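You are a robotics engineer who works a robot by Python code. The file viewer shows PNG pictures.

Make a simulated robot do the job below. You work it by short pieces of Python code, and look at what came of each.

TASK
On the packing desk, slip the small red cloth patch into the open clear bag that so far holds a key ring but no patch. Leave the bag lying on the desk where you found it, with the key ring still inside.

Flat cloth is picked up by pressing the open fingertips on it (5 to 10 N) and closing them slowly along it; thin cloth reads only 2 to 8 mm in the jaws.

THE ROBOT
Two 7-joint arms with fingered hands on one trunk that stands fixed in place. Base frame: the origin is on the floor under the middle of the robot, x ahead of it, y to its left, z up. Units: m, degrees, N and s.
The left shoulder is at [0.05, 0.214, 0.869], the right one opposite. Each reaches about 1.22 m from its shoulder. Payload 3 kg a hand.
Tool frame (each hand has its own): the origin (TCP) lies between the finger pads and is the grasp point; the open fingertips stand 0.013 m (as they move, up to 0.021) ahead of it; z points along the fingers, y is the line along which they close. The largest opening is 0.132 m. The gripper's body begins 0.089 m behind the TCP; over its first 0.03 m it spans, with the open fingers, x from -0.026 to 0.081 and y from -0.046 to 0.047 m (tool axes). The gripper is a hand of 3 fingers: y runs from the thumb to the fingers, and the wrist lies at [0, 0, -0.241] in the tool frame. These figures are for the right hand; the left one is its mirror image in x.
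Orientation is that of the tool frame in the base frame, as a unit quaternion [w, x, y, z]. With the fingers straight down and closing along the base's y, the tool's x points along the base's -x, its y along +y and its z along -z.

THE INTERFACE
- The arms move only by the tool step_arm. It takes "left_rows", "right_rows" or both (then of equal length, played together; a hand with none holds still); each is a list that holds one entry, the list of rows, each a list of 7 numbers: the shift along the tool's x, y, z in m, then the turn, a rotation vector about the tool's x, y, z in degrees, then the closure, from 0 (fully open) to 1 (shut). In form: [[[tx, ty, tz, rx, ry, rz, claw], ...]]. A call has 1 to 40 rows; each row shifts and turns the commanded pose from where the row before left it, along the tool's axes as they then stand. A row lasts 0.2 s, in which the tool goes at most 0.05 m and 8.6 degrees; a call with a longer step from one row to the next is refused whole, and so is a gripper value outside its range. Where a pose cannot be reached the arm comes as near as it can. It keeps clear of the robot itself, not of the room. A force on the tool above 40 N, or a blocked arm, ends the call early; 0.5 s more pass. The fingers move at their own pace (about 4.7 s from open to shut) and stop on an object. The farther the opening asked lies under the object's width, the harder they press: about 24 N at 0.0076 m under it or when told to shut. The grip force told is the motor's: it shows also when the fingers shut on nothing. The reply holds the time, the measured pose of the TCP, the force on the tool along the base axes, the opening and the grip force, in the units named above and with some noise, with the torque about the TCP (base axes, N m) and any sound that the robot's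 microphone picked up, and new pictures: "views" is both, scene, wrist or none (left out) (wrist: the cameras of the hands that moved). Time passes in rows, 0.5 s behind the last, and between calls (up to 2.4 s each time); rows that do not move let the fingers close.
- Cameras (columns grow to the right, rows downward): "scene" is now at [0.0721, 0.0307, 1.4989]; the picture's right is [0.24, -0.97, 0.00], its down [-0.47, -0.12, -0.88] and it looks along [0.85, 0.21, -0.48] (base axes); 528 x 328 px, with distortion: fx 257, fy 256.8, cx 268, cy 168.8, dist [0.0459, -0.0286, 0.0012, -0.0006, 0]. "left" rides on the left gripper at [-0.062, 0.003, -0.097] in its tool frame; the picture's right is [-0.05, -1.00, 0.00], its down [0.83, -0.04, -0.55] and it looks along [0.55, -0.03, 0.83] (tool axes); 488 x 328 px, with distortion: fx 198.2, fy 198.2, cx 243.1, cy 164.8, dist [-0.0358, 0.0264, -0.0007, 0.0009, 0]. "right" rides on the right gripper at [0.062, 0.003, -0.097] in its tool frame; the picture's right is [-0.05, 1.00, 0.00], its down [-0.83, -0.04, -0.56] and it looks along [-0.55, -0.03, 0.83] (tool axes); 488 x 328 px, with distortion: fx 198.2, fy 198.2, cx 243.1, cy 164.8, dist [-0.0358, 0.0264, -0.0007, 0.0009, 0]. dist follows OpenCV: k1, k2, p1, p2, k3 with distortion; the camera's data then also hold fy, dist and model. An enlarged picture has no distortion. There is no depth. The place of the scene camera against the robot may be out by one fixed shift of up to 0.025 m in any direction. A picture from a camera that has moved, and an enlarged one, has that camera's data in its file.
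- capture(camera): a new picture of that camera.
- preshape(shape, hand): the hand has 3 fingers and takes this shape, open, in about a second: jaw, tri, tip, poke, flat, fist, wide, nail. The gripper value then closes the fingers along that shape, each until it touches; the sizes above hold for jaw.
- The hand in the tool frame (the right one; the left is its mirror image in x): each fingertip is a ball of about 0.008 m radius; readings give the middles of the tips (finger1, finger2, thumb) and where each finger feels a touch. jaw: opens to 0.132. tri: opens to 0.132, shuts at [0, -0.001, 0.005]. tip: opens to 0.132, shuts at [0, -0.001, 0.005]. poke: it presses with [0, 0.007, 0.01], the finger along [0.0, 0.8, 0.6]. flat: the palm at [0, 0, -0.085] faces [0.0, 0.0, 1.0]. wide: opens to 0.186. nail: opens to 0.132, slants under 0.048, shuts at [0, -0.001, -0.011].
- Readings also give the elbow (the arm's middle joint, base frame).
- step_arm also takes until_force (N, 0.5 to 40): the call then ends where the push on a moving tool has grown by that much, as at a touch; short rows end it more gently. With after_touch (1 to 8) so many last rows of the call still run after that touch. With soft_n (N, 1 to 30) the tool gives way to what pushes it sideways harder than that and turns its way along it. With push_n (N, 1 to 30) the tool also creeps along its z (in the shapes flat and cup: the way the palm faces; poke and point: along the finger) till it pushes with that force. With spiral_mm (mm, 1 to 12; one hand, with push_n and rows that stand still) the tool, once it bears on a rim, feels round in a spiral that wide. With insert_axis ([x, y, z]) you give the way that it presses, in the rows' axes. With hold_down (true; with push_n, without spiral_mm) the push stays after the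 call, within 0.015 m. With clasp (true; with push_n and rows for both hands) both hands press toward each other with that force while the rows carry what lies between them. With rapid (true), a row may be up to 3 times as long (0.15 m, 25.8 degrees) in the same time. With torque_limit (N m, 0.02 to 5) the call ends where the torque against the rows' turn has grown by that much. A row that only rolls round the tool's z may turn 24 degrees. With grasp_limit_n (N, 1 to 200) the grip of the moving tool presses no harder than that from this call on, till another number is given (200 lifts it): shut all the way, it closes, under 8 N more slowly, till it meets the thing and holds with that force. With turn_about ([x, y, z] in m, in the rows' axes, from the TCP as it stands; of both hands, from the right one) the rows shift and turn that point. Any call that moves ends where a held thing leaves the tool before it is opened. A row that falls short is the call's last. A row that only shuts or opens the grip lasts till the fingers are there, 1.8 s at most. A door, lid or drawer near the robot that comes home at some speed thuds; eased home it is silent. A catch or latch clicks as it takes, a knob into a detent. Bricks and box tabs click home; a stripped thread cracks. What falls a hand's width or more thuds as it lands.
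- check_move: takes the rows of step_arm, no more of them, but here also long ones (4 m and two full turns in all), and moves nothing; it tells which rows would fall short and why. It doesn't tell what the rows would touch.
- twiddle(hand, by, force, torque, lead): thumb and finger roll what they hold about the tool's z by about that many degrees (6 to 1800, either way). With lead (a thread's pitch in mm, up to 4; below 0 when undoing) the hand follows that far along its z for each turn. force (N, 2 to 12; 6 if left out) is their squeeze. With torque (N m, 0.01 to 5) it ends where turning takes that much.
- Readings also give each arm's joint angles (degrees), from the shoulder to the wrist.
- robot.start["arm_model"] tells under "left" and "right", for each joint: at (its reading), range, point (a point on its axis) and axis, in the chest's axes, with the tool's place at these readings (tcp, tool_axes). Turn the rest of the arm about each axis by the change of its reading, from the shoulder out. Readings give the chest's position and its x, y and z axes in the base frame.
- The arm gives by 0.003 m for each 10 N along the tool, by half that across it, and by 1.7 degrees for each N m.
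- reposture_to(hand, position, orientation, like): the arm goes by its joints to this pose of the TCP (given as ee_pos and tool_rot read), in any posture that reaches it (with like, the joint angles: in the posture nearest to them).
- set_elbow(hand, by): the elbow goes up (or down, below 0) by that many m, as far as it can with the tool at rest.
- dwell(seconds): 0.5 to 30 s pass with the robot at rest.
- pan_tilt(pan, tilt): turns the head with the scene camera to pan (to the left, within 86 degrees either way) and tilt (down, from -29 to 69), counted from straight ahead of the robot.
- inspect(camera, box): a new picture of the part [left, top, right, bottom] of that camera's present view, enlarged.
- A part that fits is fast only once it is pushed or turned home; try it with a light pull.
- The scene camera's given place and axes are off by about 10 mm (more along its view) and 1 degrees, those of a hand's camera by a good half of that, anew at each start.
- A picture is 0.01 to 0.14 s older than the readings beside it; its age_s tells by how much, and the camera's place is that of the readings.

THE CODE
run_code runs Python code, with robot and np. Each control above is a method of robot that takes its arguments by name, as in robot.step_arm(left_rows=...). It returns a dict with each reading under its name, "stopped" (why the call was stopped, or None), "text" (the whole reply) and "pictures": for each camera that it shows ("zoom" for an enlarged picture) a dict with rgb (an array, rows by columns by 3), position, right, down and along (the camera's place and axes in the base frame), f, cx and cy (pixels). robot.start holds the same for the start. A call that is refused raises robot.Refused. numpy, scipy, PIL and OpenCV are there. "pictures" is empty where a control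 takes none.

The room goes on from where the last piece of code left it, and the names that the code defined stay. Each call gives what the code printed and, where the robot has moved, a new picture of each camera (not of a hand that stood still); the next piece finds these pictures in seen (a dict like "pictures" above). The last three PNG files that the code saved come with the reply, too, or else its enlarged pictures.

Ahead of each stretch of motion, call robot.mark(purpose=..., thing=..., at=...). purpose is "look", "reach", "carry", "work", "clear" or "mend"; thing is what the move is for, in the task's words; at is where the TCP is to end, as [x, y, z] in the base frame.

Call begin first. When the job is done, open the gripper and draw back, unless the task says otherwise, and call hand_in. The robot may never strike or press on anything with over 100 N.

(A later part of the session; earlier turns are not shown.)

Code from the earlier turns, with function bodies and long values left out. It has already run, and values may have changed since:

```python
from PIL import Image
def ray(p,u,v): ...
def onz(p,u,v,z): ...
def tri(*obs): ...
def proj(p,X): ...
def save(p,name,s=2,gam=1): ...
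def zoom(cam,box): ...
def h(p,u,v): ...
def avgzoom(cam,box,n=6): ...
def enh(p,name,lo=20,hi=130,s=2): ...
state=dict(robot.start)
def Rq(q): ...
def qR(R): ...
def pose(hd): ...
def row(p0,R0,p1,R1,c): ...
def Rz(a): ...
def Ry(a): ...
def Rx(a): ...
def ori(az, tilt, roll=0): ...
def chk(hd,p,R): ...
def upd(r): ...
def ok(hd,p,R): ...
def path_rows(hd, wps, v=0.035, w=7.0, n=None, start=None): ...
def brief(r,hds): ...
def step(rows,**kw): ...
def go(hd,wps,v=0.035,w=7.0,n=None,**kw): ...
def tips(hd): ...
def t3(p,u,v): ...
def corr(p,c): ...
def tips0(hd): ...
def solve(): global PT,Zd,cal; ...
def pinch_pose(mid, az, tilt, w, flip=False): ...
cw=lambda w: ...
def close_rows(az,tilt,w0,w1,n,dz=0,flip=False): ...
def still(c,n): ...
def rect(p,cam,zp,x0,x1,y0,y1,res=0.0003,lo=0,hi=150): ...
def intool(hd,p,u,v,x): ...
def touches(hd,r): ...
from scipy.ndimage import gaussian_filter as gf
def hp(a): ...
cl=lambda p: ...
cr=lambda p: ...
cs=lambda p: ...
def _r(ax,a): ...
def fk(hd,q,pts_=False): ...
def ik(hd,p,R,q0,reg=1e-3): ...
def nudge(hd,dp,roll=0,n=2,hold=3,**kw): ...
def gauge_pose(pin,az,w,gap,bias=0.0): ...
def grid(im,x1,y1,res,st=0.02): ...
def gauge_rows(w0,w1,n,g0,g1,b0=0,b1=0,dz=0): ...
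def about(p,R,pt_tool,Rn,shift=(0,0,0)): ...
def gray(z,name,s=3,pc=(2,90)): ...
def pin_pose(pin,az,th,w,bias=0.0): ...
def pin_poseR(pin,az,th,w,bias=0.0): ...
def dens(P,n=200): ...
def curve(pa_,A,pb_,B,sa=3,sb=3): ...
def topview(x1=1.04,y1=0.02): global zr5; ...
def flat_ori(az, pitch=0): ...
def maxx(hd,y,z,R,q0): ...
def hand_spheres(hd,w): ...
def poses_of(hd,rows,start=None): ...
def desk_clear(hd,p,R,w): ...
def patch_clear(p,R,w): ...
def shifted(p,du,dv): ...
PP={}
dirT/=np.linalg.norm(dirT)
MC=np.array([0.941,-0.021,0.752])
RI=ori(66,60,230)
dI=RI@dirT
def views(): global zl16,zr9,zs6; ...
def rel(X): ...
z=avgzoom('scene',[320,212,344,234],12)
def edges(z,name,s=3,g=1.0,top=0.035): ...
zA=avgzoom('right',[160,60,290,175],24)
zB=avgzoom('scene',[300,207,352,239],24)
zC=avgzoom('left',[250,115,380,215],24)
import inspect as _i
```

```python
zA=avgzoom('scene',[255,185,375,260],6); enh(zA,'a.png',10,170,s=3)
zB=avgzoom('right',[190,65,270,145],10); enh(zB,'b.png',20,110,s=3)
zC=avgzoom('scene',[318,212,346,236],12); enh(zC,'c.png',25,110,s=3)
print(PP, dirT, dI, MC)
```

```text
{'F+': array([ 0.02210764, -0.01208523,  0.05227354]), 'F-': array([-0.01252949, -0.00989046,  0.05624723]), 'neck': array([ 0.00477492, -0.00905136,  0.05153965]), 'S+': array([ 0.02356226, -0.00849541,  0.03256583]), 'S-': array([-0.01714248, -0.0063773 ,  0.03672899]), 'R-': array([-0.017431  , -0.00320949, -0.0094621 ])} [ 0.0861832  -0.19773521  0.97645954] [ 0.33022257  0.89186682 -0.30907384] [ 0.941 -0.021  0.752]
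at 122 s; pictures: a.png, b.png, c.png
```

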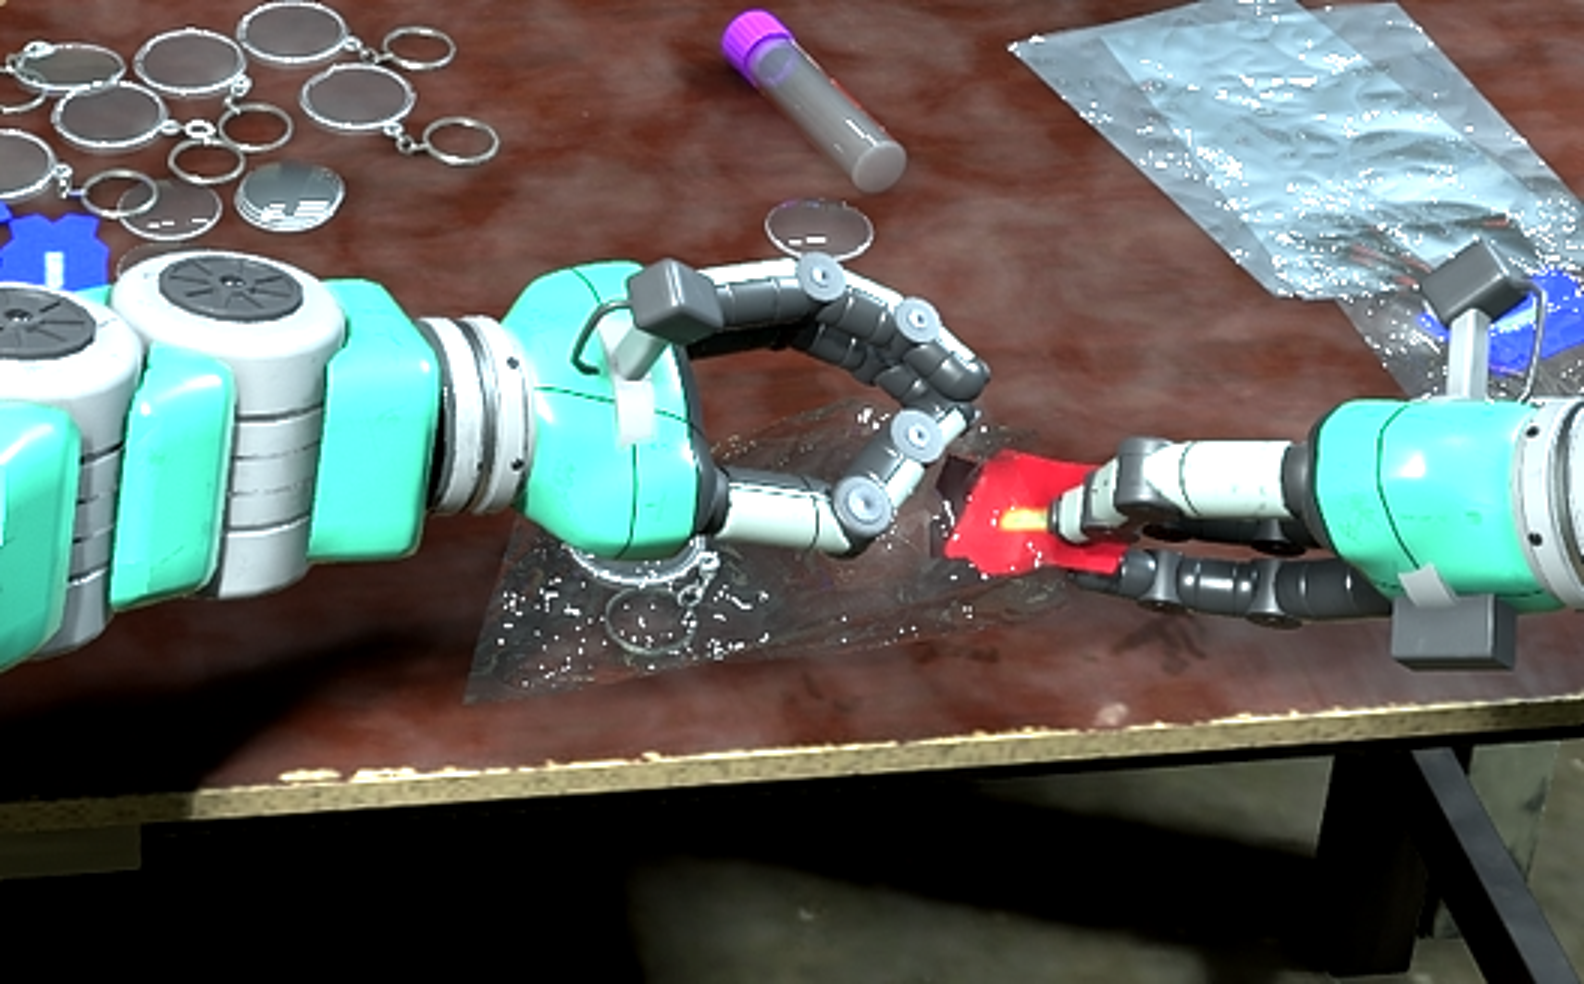

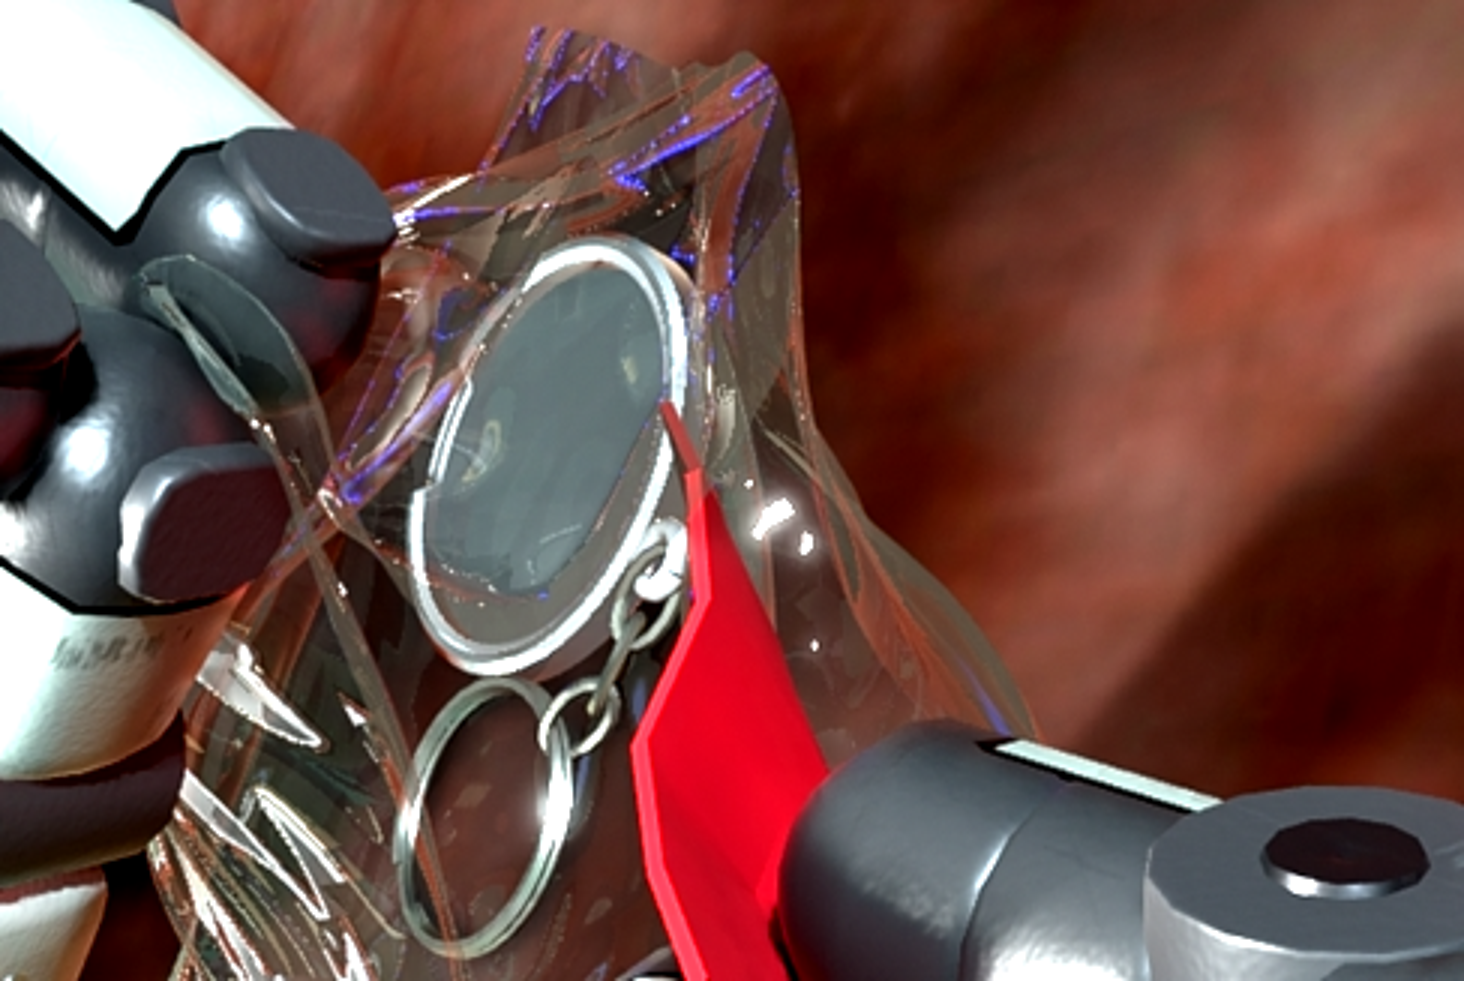

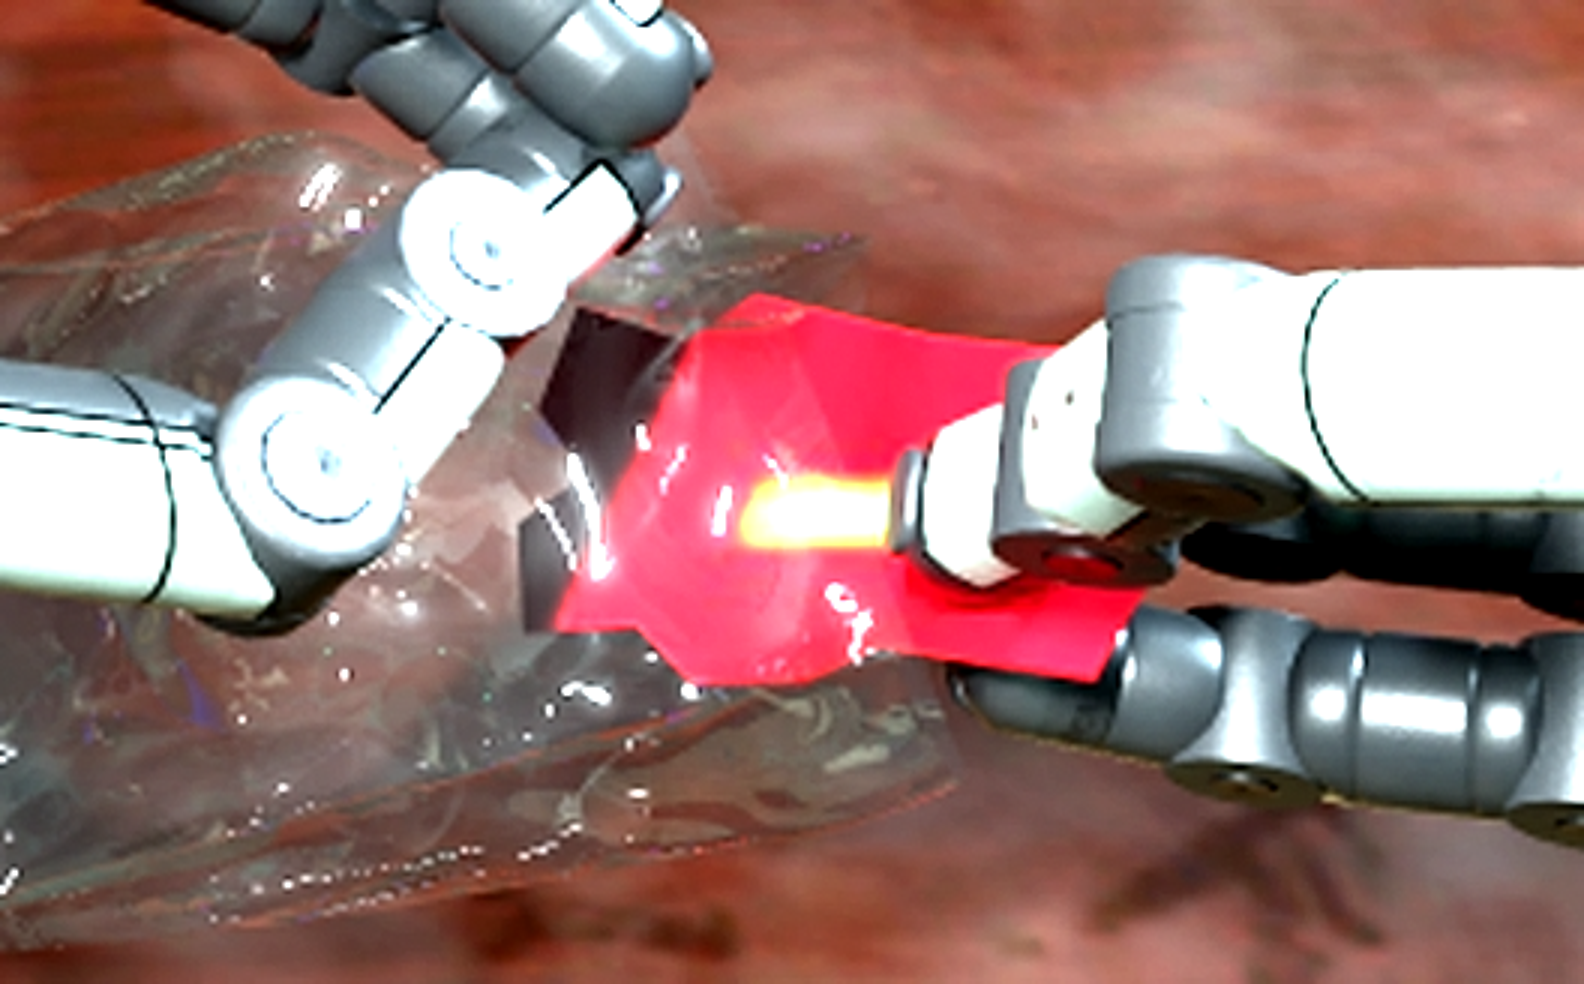

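```python
p,R=pose('right')
for k,v in PP.items():
    X=p+R@v
    print(k,X.round(3),'right',(proj(cr(zB),X)*3).round(),'scene',(proj(cs(zC),X)*3).round())
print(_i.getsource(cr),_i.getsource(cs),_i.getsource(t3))
```

```text
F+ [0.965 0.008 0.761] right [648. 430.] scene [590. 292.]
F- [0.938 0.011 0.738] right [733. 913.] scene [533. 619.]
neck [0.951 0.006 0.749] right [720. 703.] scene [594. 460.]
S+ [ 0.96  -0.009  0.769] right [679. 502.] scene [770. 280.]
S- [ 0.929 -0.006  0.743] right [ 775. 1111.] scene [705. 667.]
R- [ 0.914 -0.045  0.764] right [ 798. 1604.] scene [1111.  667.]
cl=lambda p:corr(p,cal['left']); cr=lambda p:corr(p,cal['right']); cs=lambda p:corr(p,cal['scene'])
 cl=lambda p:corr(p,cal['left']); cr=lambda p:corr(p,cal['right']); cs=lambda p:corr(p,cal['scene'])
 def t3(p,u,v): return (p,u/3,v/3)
at 122 s; pictures: none, as the robot has not moved
```

```python
p,R=pose('right')
tgt=p-R[:,0]*0.008
robot.mark(purpose='work',thing='red cloth patch into the bag',at=[float(x) for x in tgt+dI*0.03])
r=go('right',[(tgt,RI,1.0)],n=4)
views()
```

```text
t 123.3 stopped None
right {'ee_pos': [0.9266, -0.0382, 0.7611], 'tool_rot': [-0.424, 0.857, 0.124, 0.264], 'force': [0.2, 0.5, 0.0], 'torque': [0.0, -0.02, 0.03], 'width': 0.0, 'finger_force': 8.1, 'shape': 'jaw', 'fingertips': [[0.0118, 0.0042, 0.0069], [-0.0128, 0.005, 0.0063], [-0.0004, -0.0064, 0.0053]], 'joint angles': [8.1, 30.2, -1.1, 5.3, 65.8, 21.5, 38.6], "joints allow a turn about the tool's z of": [130.0, -230.0]}
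at 123 s; pictures: scene, right, a.png, b.png, c.png
```

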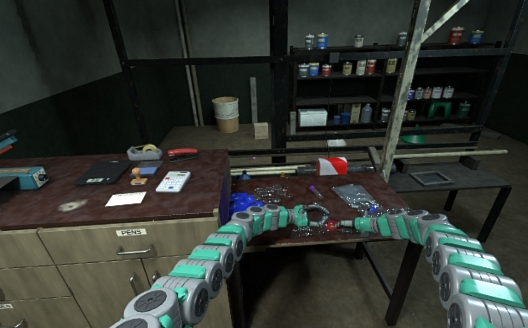

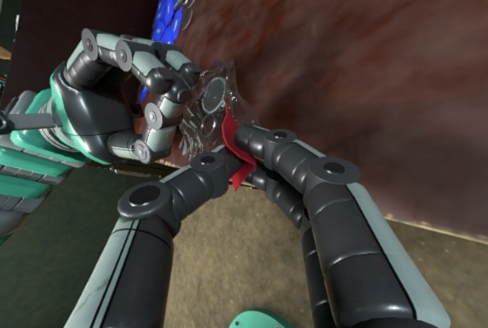

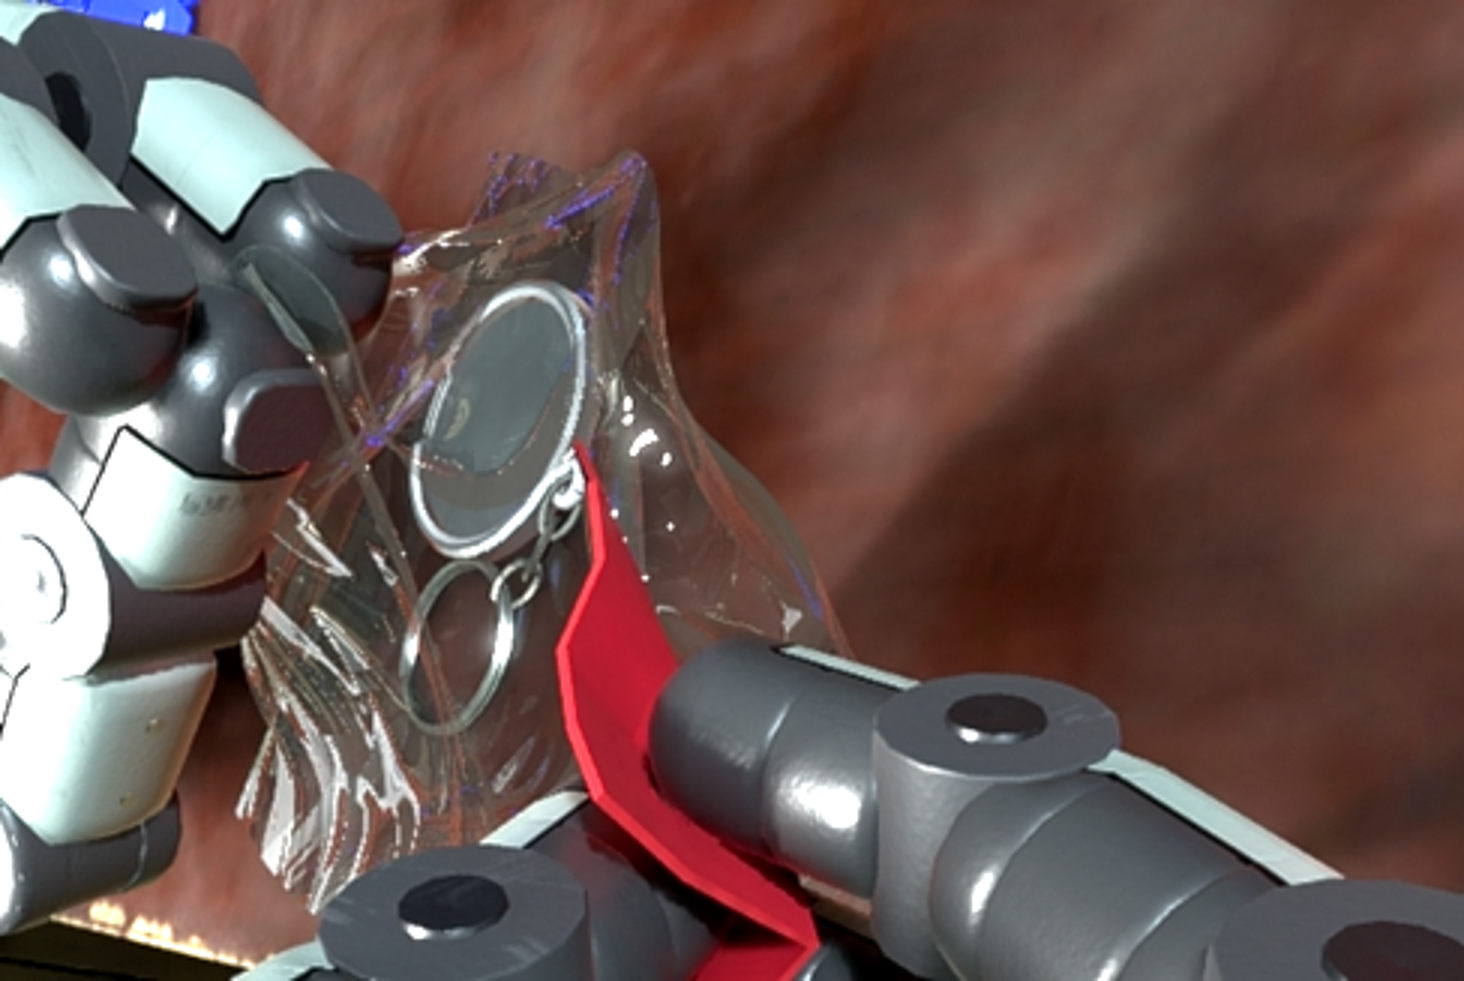

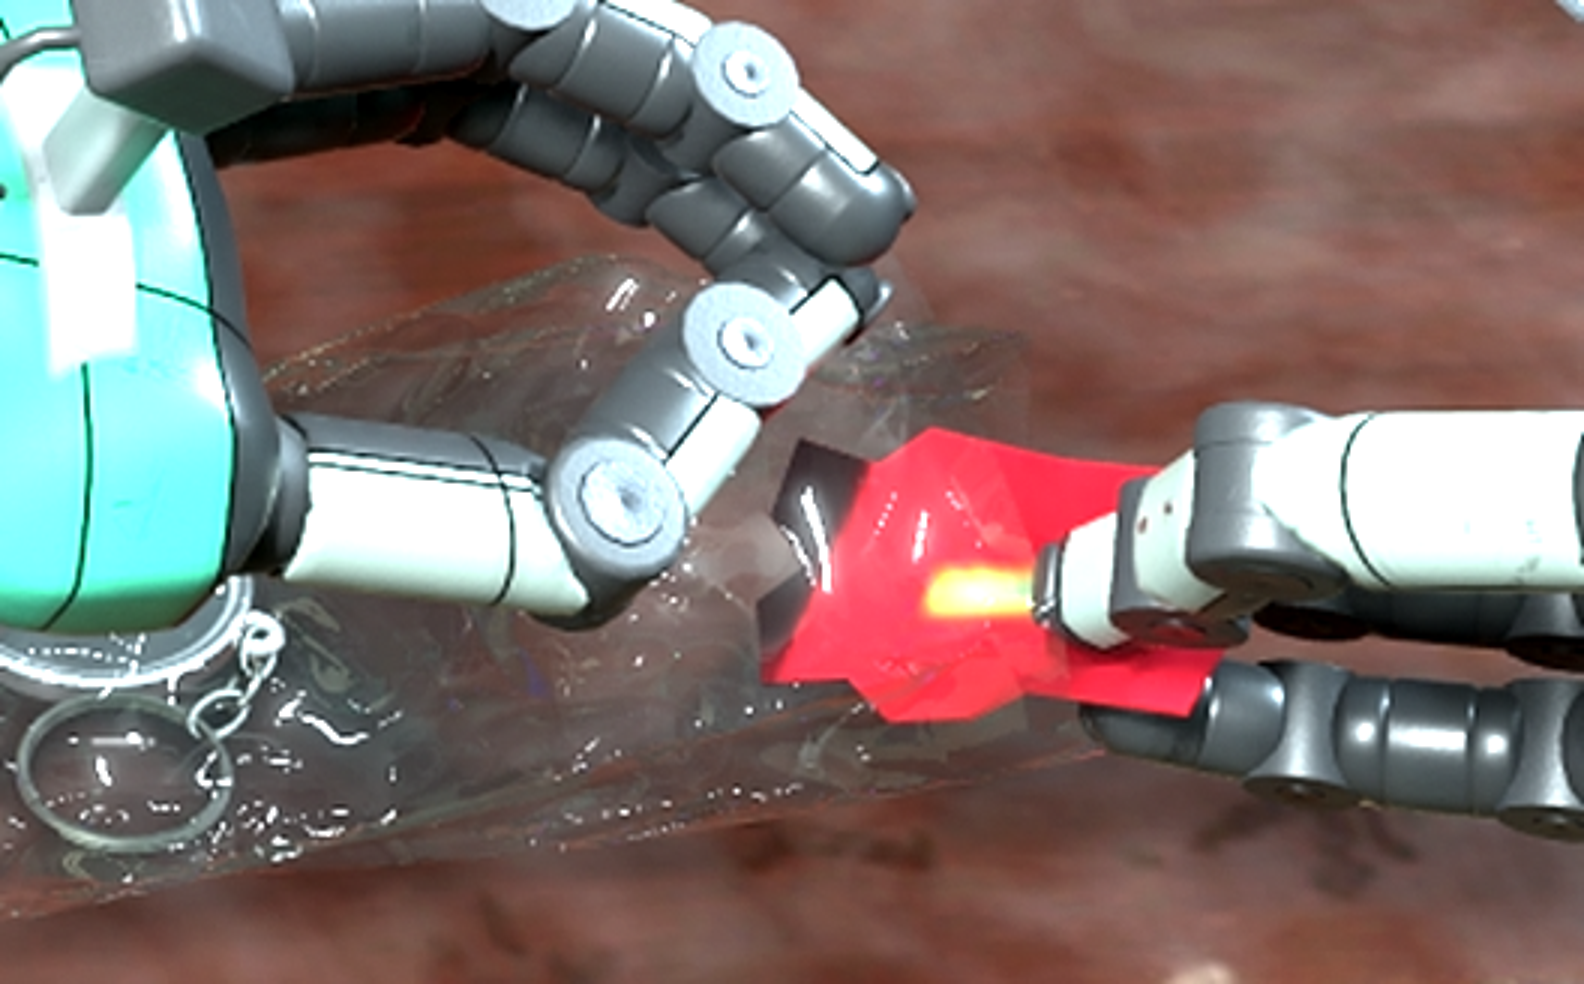

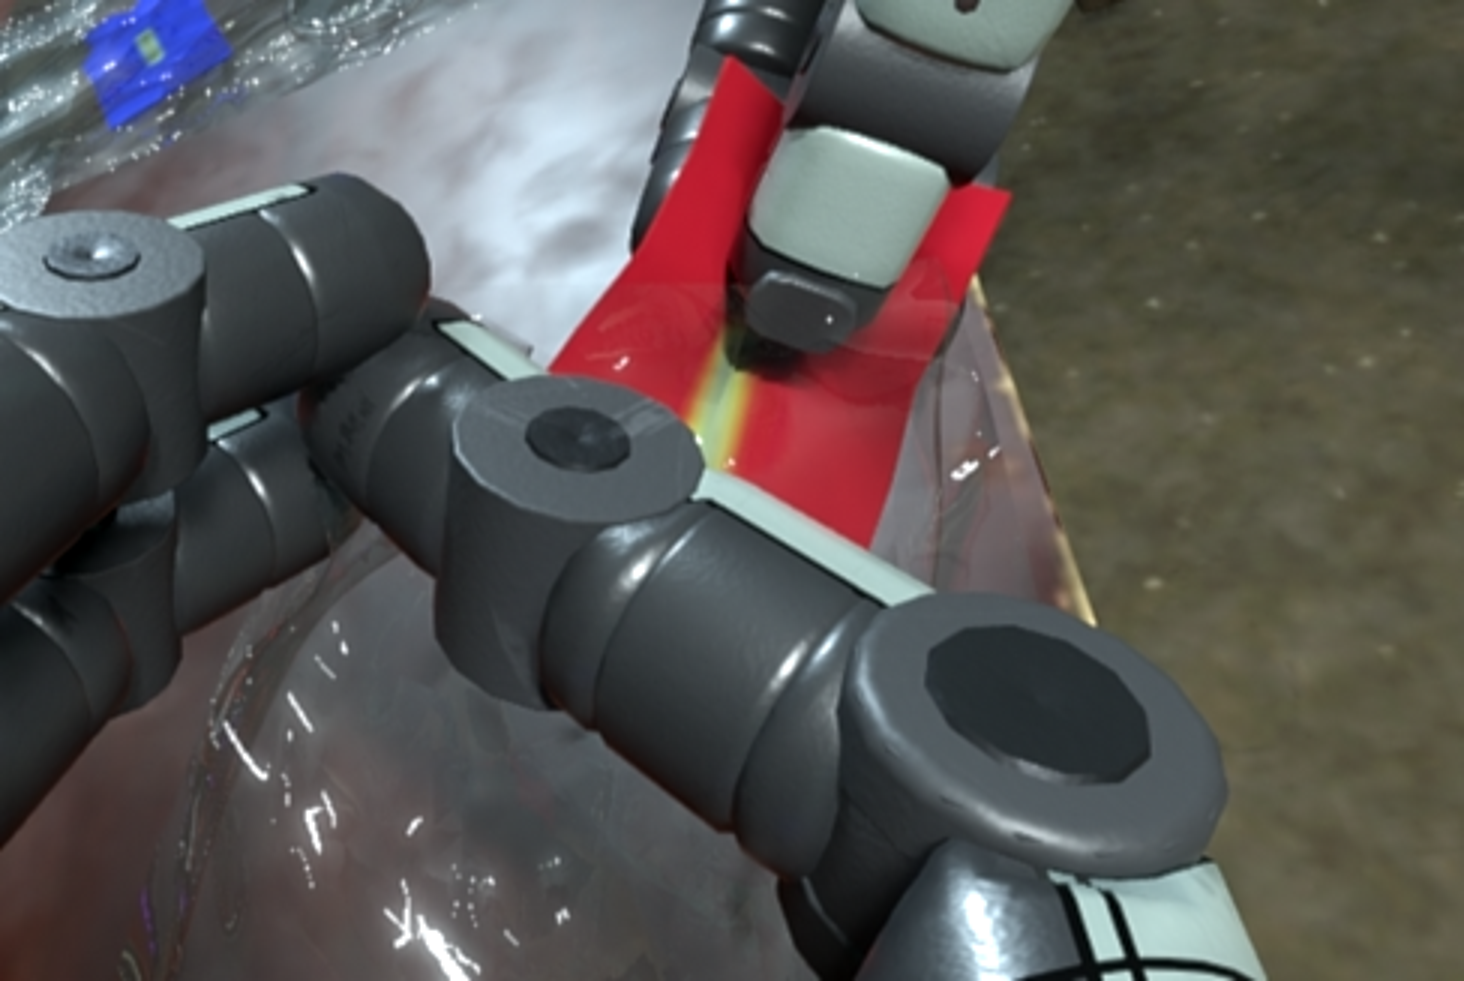

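```python
zB=avgzoom('right',[185,70,275,160],10); enh(zB,'a.png',20,110,s=3)
zC=avgzoom('scene',[320,214,346,236],12); enh(zC,'b.png',25,120,s=3)
zD=avgzoom('left',[265,125,355,205],10); enh(zD,'c.png',30,170,s=3)
```

```text
at 123 s; pictures: a.png, b.png, c.png
```

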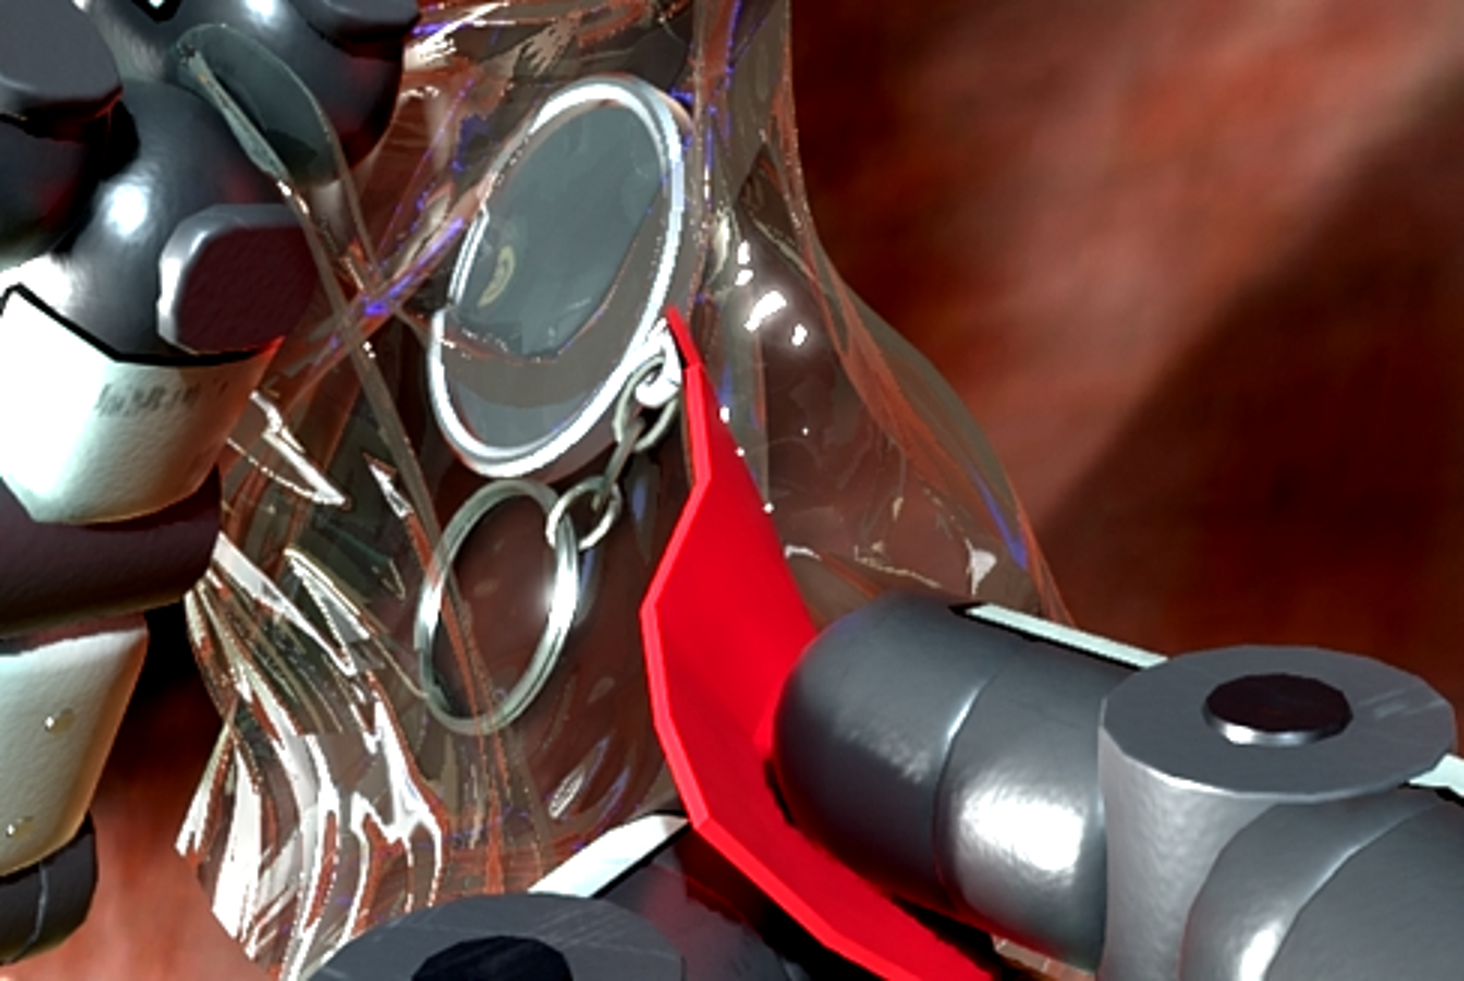

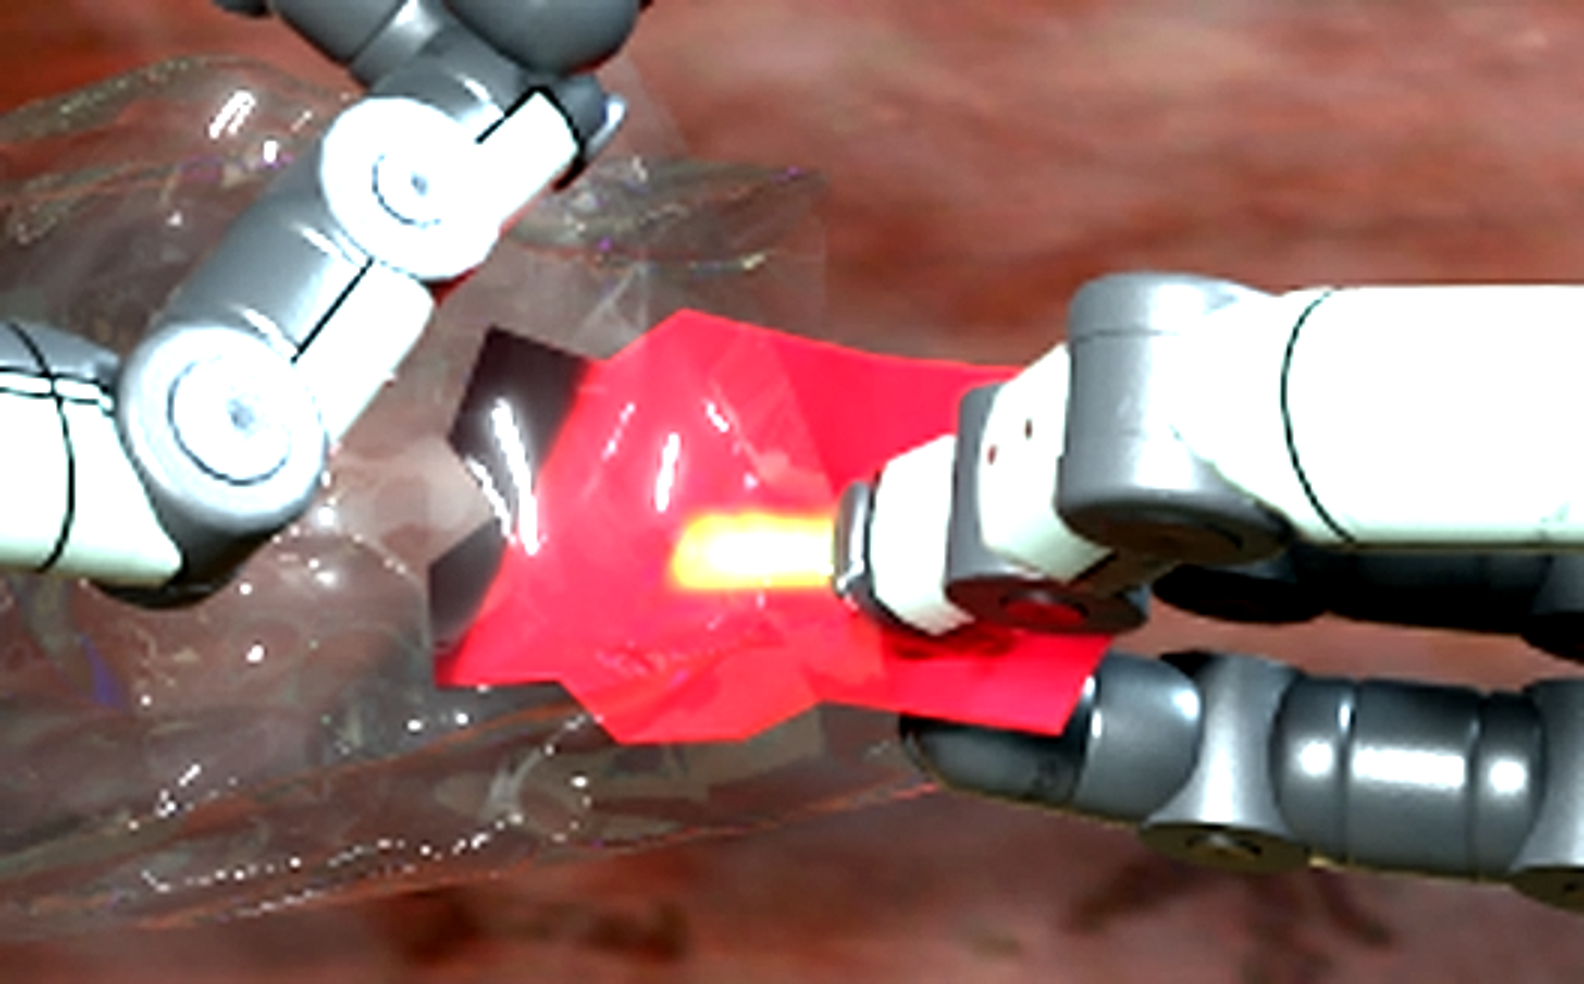

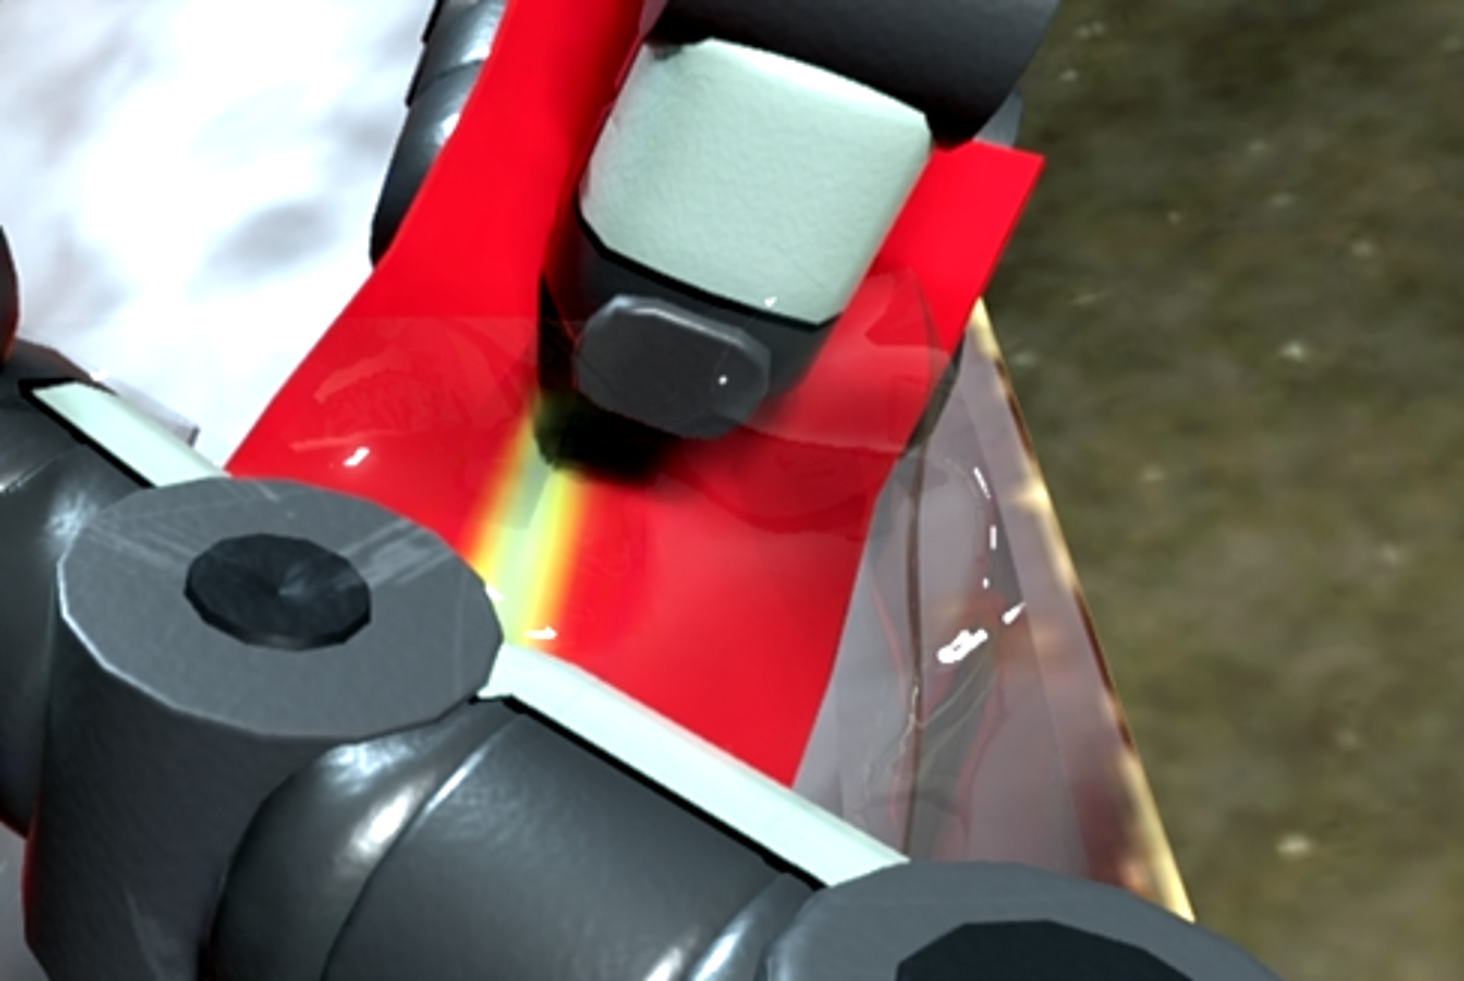

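```python
p,R=pose('right')
Bq,e=tri(t3(cs(zC),880,675),t3(cl(zD),910,270)); print('B',Bq.round(3),e,(R.T@(Bq-p)).round(4))
# top lip
Ls=[(690,160),(760,330),(825,470),(835,560),(880,640)]
Ll=np.array([(100,330),(340,317),(530,320),(750,300),(910,270)],float)
for s in Ls:
    best=None
    for i in range(len(Ll)-1):
        for t in np.linspace(0,1,21):
            q=Ll[i]*(1-t)+Ll[i+1]*t
            X,e=tri(t3(cs(zC),*s),t3(cl(zD),*q))
            if best is None or e[0]<best[1][0]: best=(X,e,q)
    print(s,best[0].round(3),best[1],best[2],(R.T@(best[0]-p)).round(4),(proj(cr(zB),best[0])*3).round())
# far/lower lip
Ls=[(828,175),(825,260),(822,340)]
Lr=np.array([(440,380),(520,410),(600,390),(780,440),(900,480),(1000,560)],float)
for s in Ls:
    out=[]
    for d in np.linspace(1.10,1.20,11):
        o,dd=ray(*t3(cs(zC),*s)); X=o+dd*d
        out.append(tuple((proj(cr(zB),X)*3).round()))
    print(s,out)
print(state['right'] if 'right' in state else None)
```

```text
B [ 0.912 -0.028  0.76 ] [0.003, 0.003] [-0.0126 -0.0118  0.0037]
(690, 160) [ 0.947 -0.005  0.785] [0.0001, 0.0001] [124.  328.7] [ 0.0303 -0.0269  0.0211] [342. 358.]
(760, 330) [ 0.935 -0.013  0.777] [0.0001, 0.0001] [425.5  318.35] [ 0.0151 -0.0222  0.0148] [451. 656.]
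(825, 470) [ 0.925 -0.02   0.77 ] [0.0001, 0.0001] [662. 308.] [ 0.0029 -0.0176  0.0095] [547. 887.]
(835, 560) [ 0.911 -0.021  0.77 ] [0.0001, 0.0001] [910. 270.] [-0.0076 -0.023   0.0036] [ 465. 1098.]
(880, 640) [ 0.912 -0.027  0.763] [0.0017, 0.0017] [910. 270.] [-0.0111 -0.014   0.0033] [ 625. 1143.]
(828, 175) [(np.float64(-215.0), np.float64(810.0)), (np.float64(-26.0), np.float64(692.0)), (np.float64(152.0), np.float64(581.0)), (np.float64(322.0), np.float64(475.0)), (np.float64(484.0), np.float64(375.0)), (np.float64(637.0), np.float64(279.0)), (np.float64(784.0), np.float64(188.0)), (np.float64(924.0), np.float64(100.0)), (np.float64(1057.0), np.float64(17.0)), (np.float64(1185.0), np.float64(-62.0)), (np.float64(1307.0), np.float64(-139.0))]
(825, 260) [(np.float64(-115.0), np.float64(931.0)), (np.float64(64.0), np.float64(817.0)), (np.float64(233.0), np.float64(708.0)), (np.float64(394.0), np.float64(605.0)), (np.float64(548.0), np.float64(507.0)), (np.float64(694.0), np.float64(413.0)), (np.float64(834.0), np.float64(324.0)), (np.float64(967.0), np.float64(238.0)), (np.float64(1094.0), np.float64(157.0)), (np.float64(1217.0), np.float64(78.0)), (np.float64(1334.0), np.float64(3.0))]
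(822, 340) [(np.float64(-30.0), np.float64(1036.0)), (np.float64(140.0), np.float64(924.0)), (np.float64(302.0), np.float64(819.0)), (np.float64(455.0), np.float64(718.0)), (np.float64(602.0), np.float64(622.0)), (np.float64(742.0), np.float64(530.0)), (np.float64(876.0), np.float64(442.0)), (np.float64(1004.0), np.float64(358.0)), (np.float64(1126.0), np.float64(278.0)), (np.float64(1243.0), np.float64(201.0)), (np.float64(1356.0), np.float64(127.0))]
None
at 123 s; pictures: none, as the robot has not moved
```

```python
p,R=pose('right')
tgt=p+R@np.array([0.007,0.001,0.019])
print(tgt)
robot.mark(purpose='work',thing='red cloth patch into the bag',at=[float(x) for x in tgt])
r=go('right',[(p+R@np.array([0.004,0.002,0.006]),RI,1.0),(tgt,RI,1.0)],n=8)
views()
```

```text
[ 0.93944905 -0.02382629  0.75483116]
t 125.3 stopped None
right {'ee_pos': [0.9391, -0.0255, 0.755], 'tool_rot': [-0.422, 0.859, 0.12, 0.265], 'force': [0.4, -0.5, -0.2], 'torque': [0.04, 0.0, 0.03], 'width': 0.0, 'finger_force': 8.3, 'shape': 'jaw', 'fingertips': [[0.0118, 0.0042, 0.0069], [-0.0128, 0.005, 0.0063], [-0.0004, -0.0064, 0.0053]], 'joint angles': [6.3, 31.7, -0.7, 3.1, 64.0, 21.7, 43.8], "joints allow a turn about the tool's z of": [130.0, -230.0]}
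at 125 s; pictures: scene, right, a.png, b.png, c.png
```

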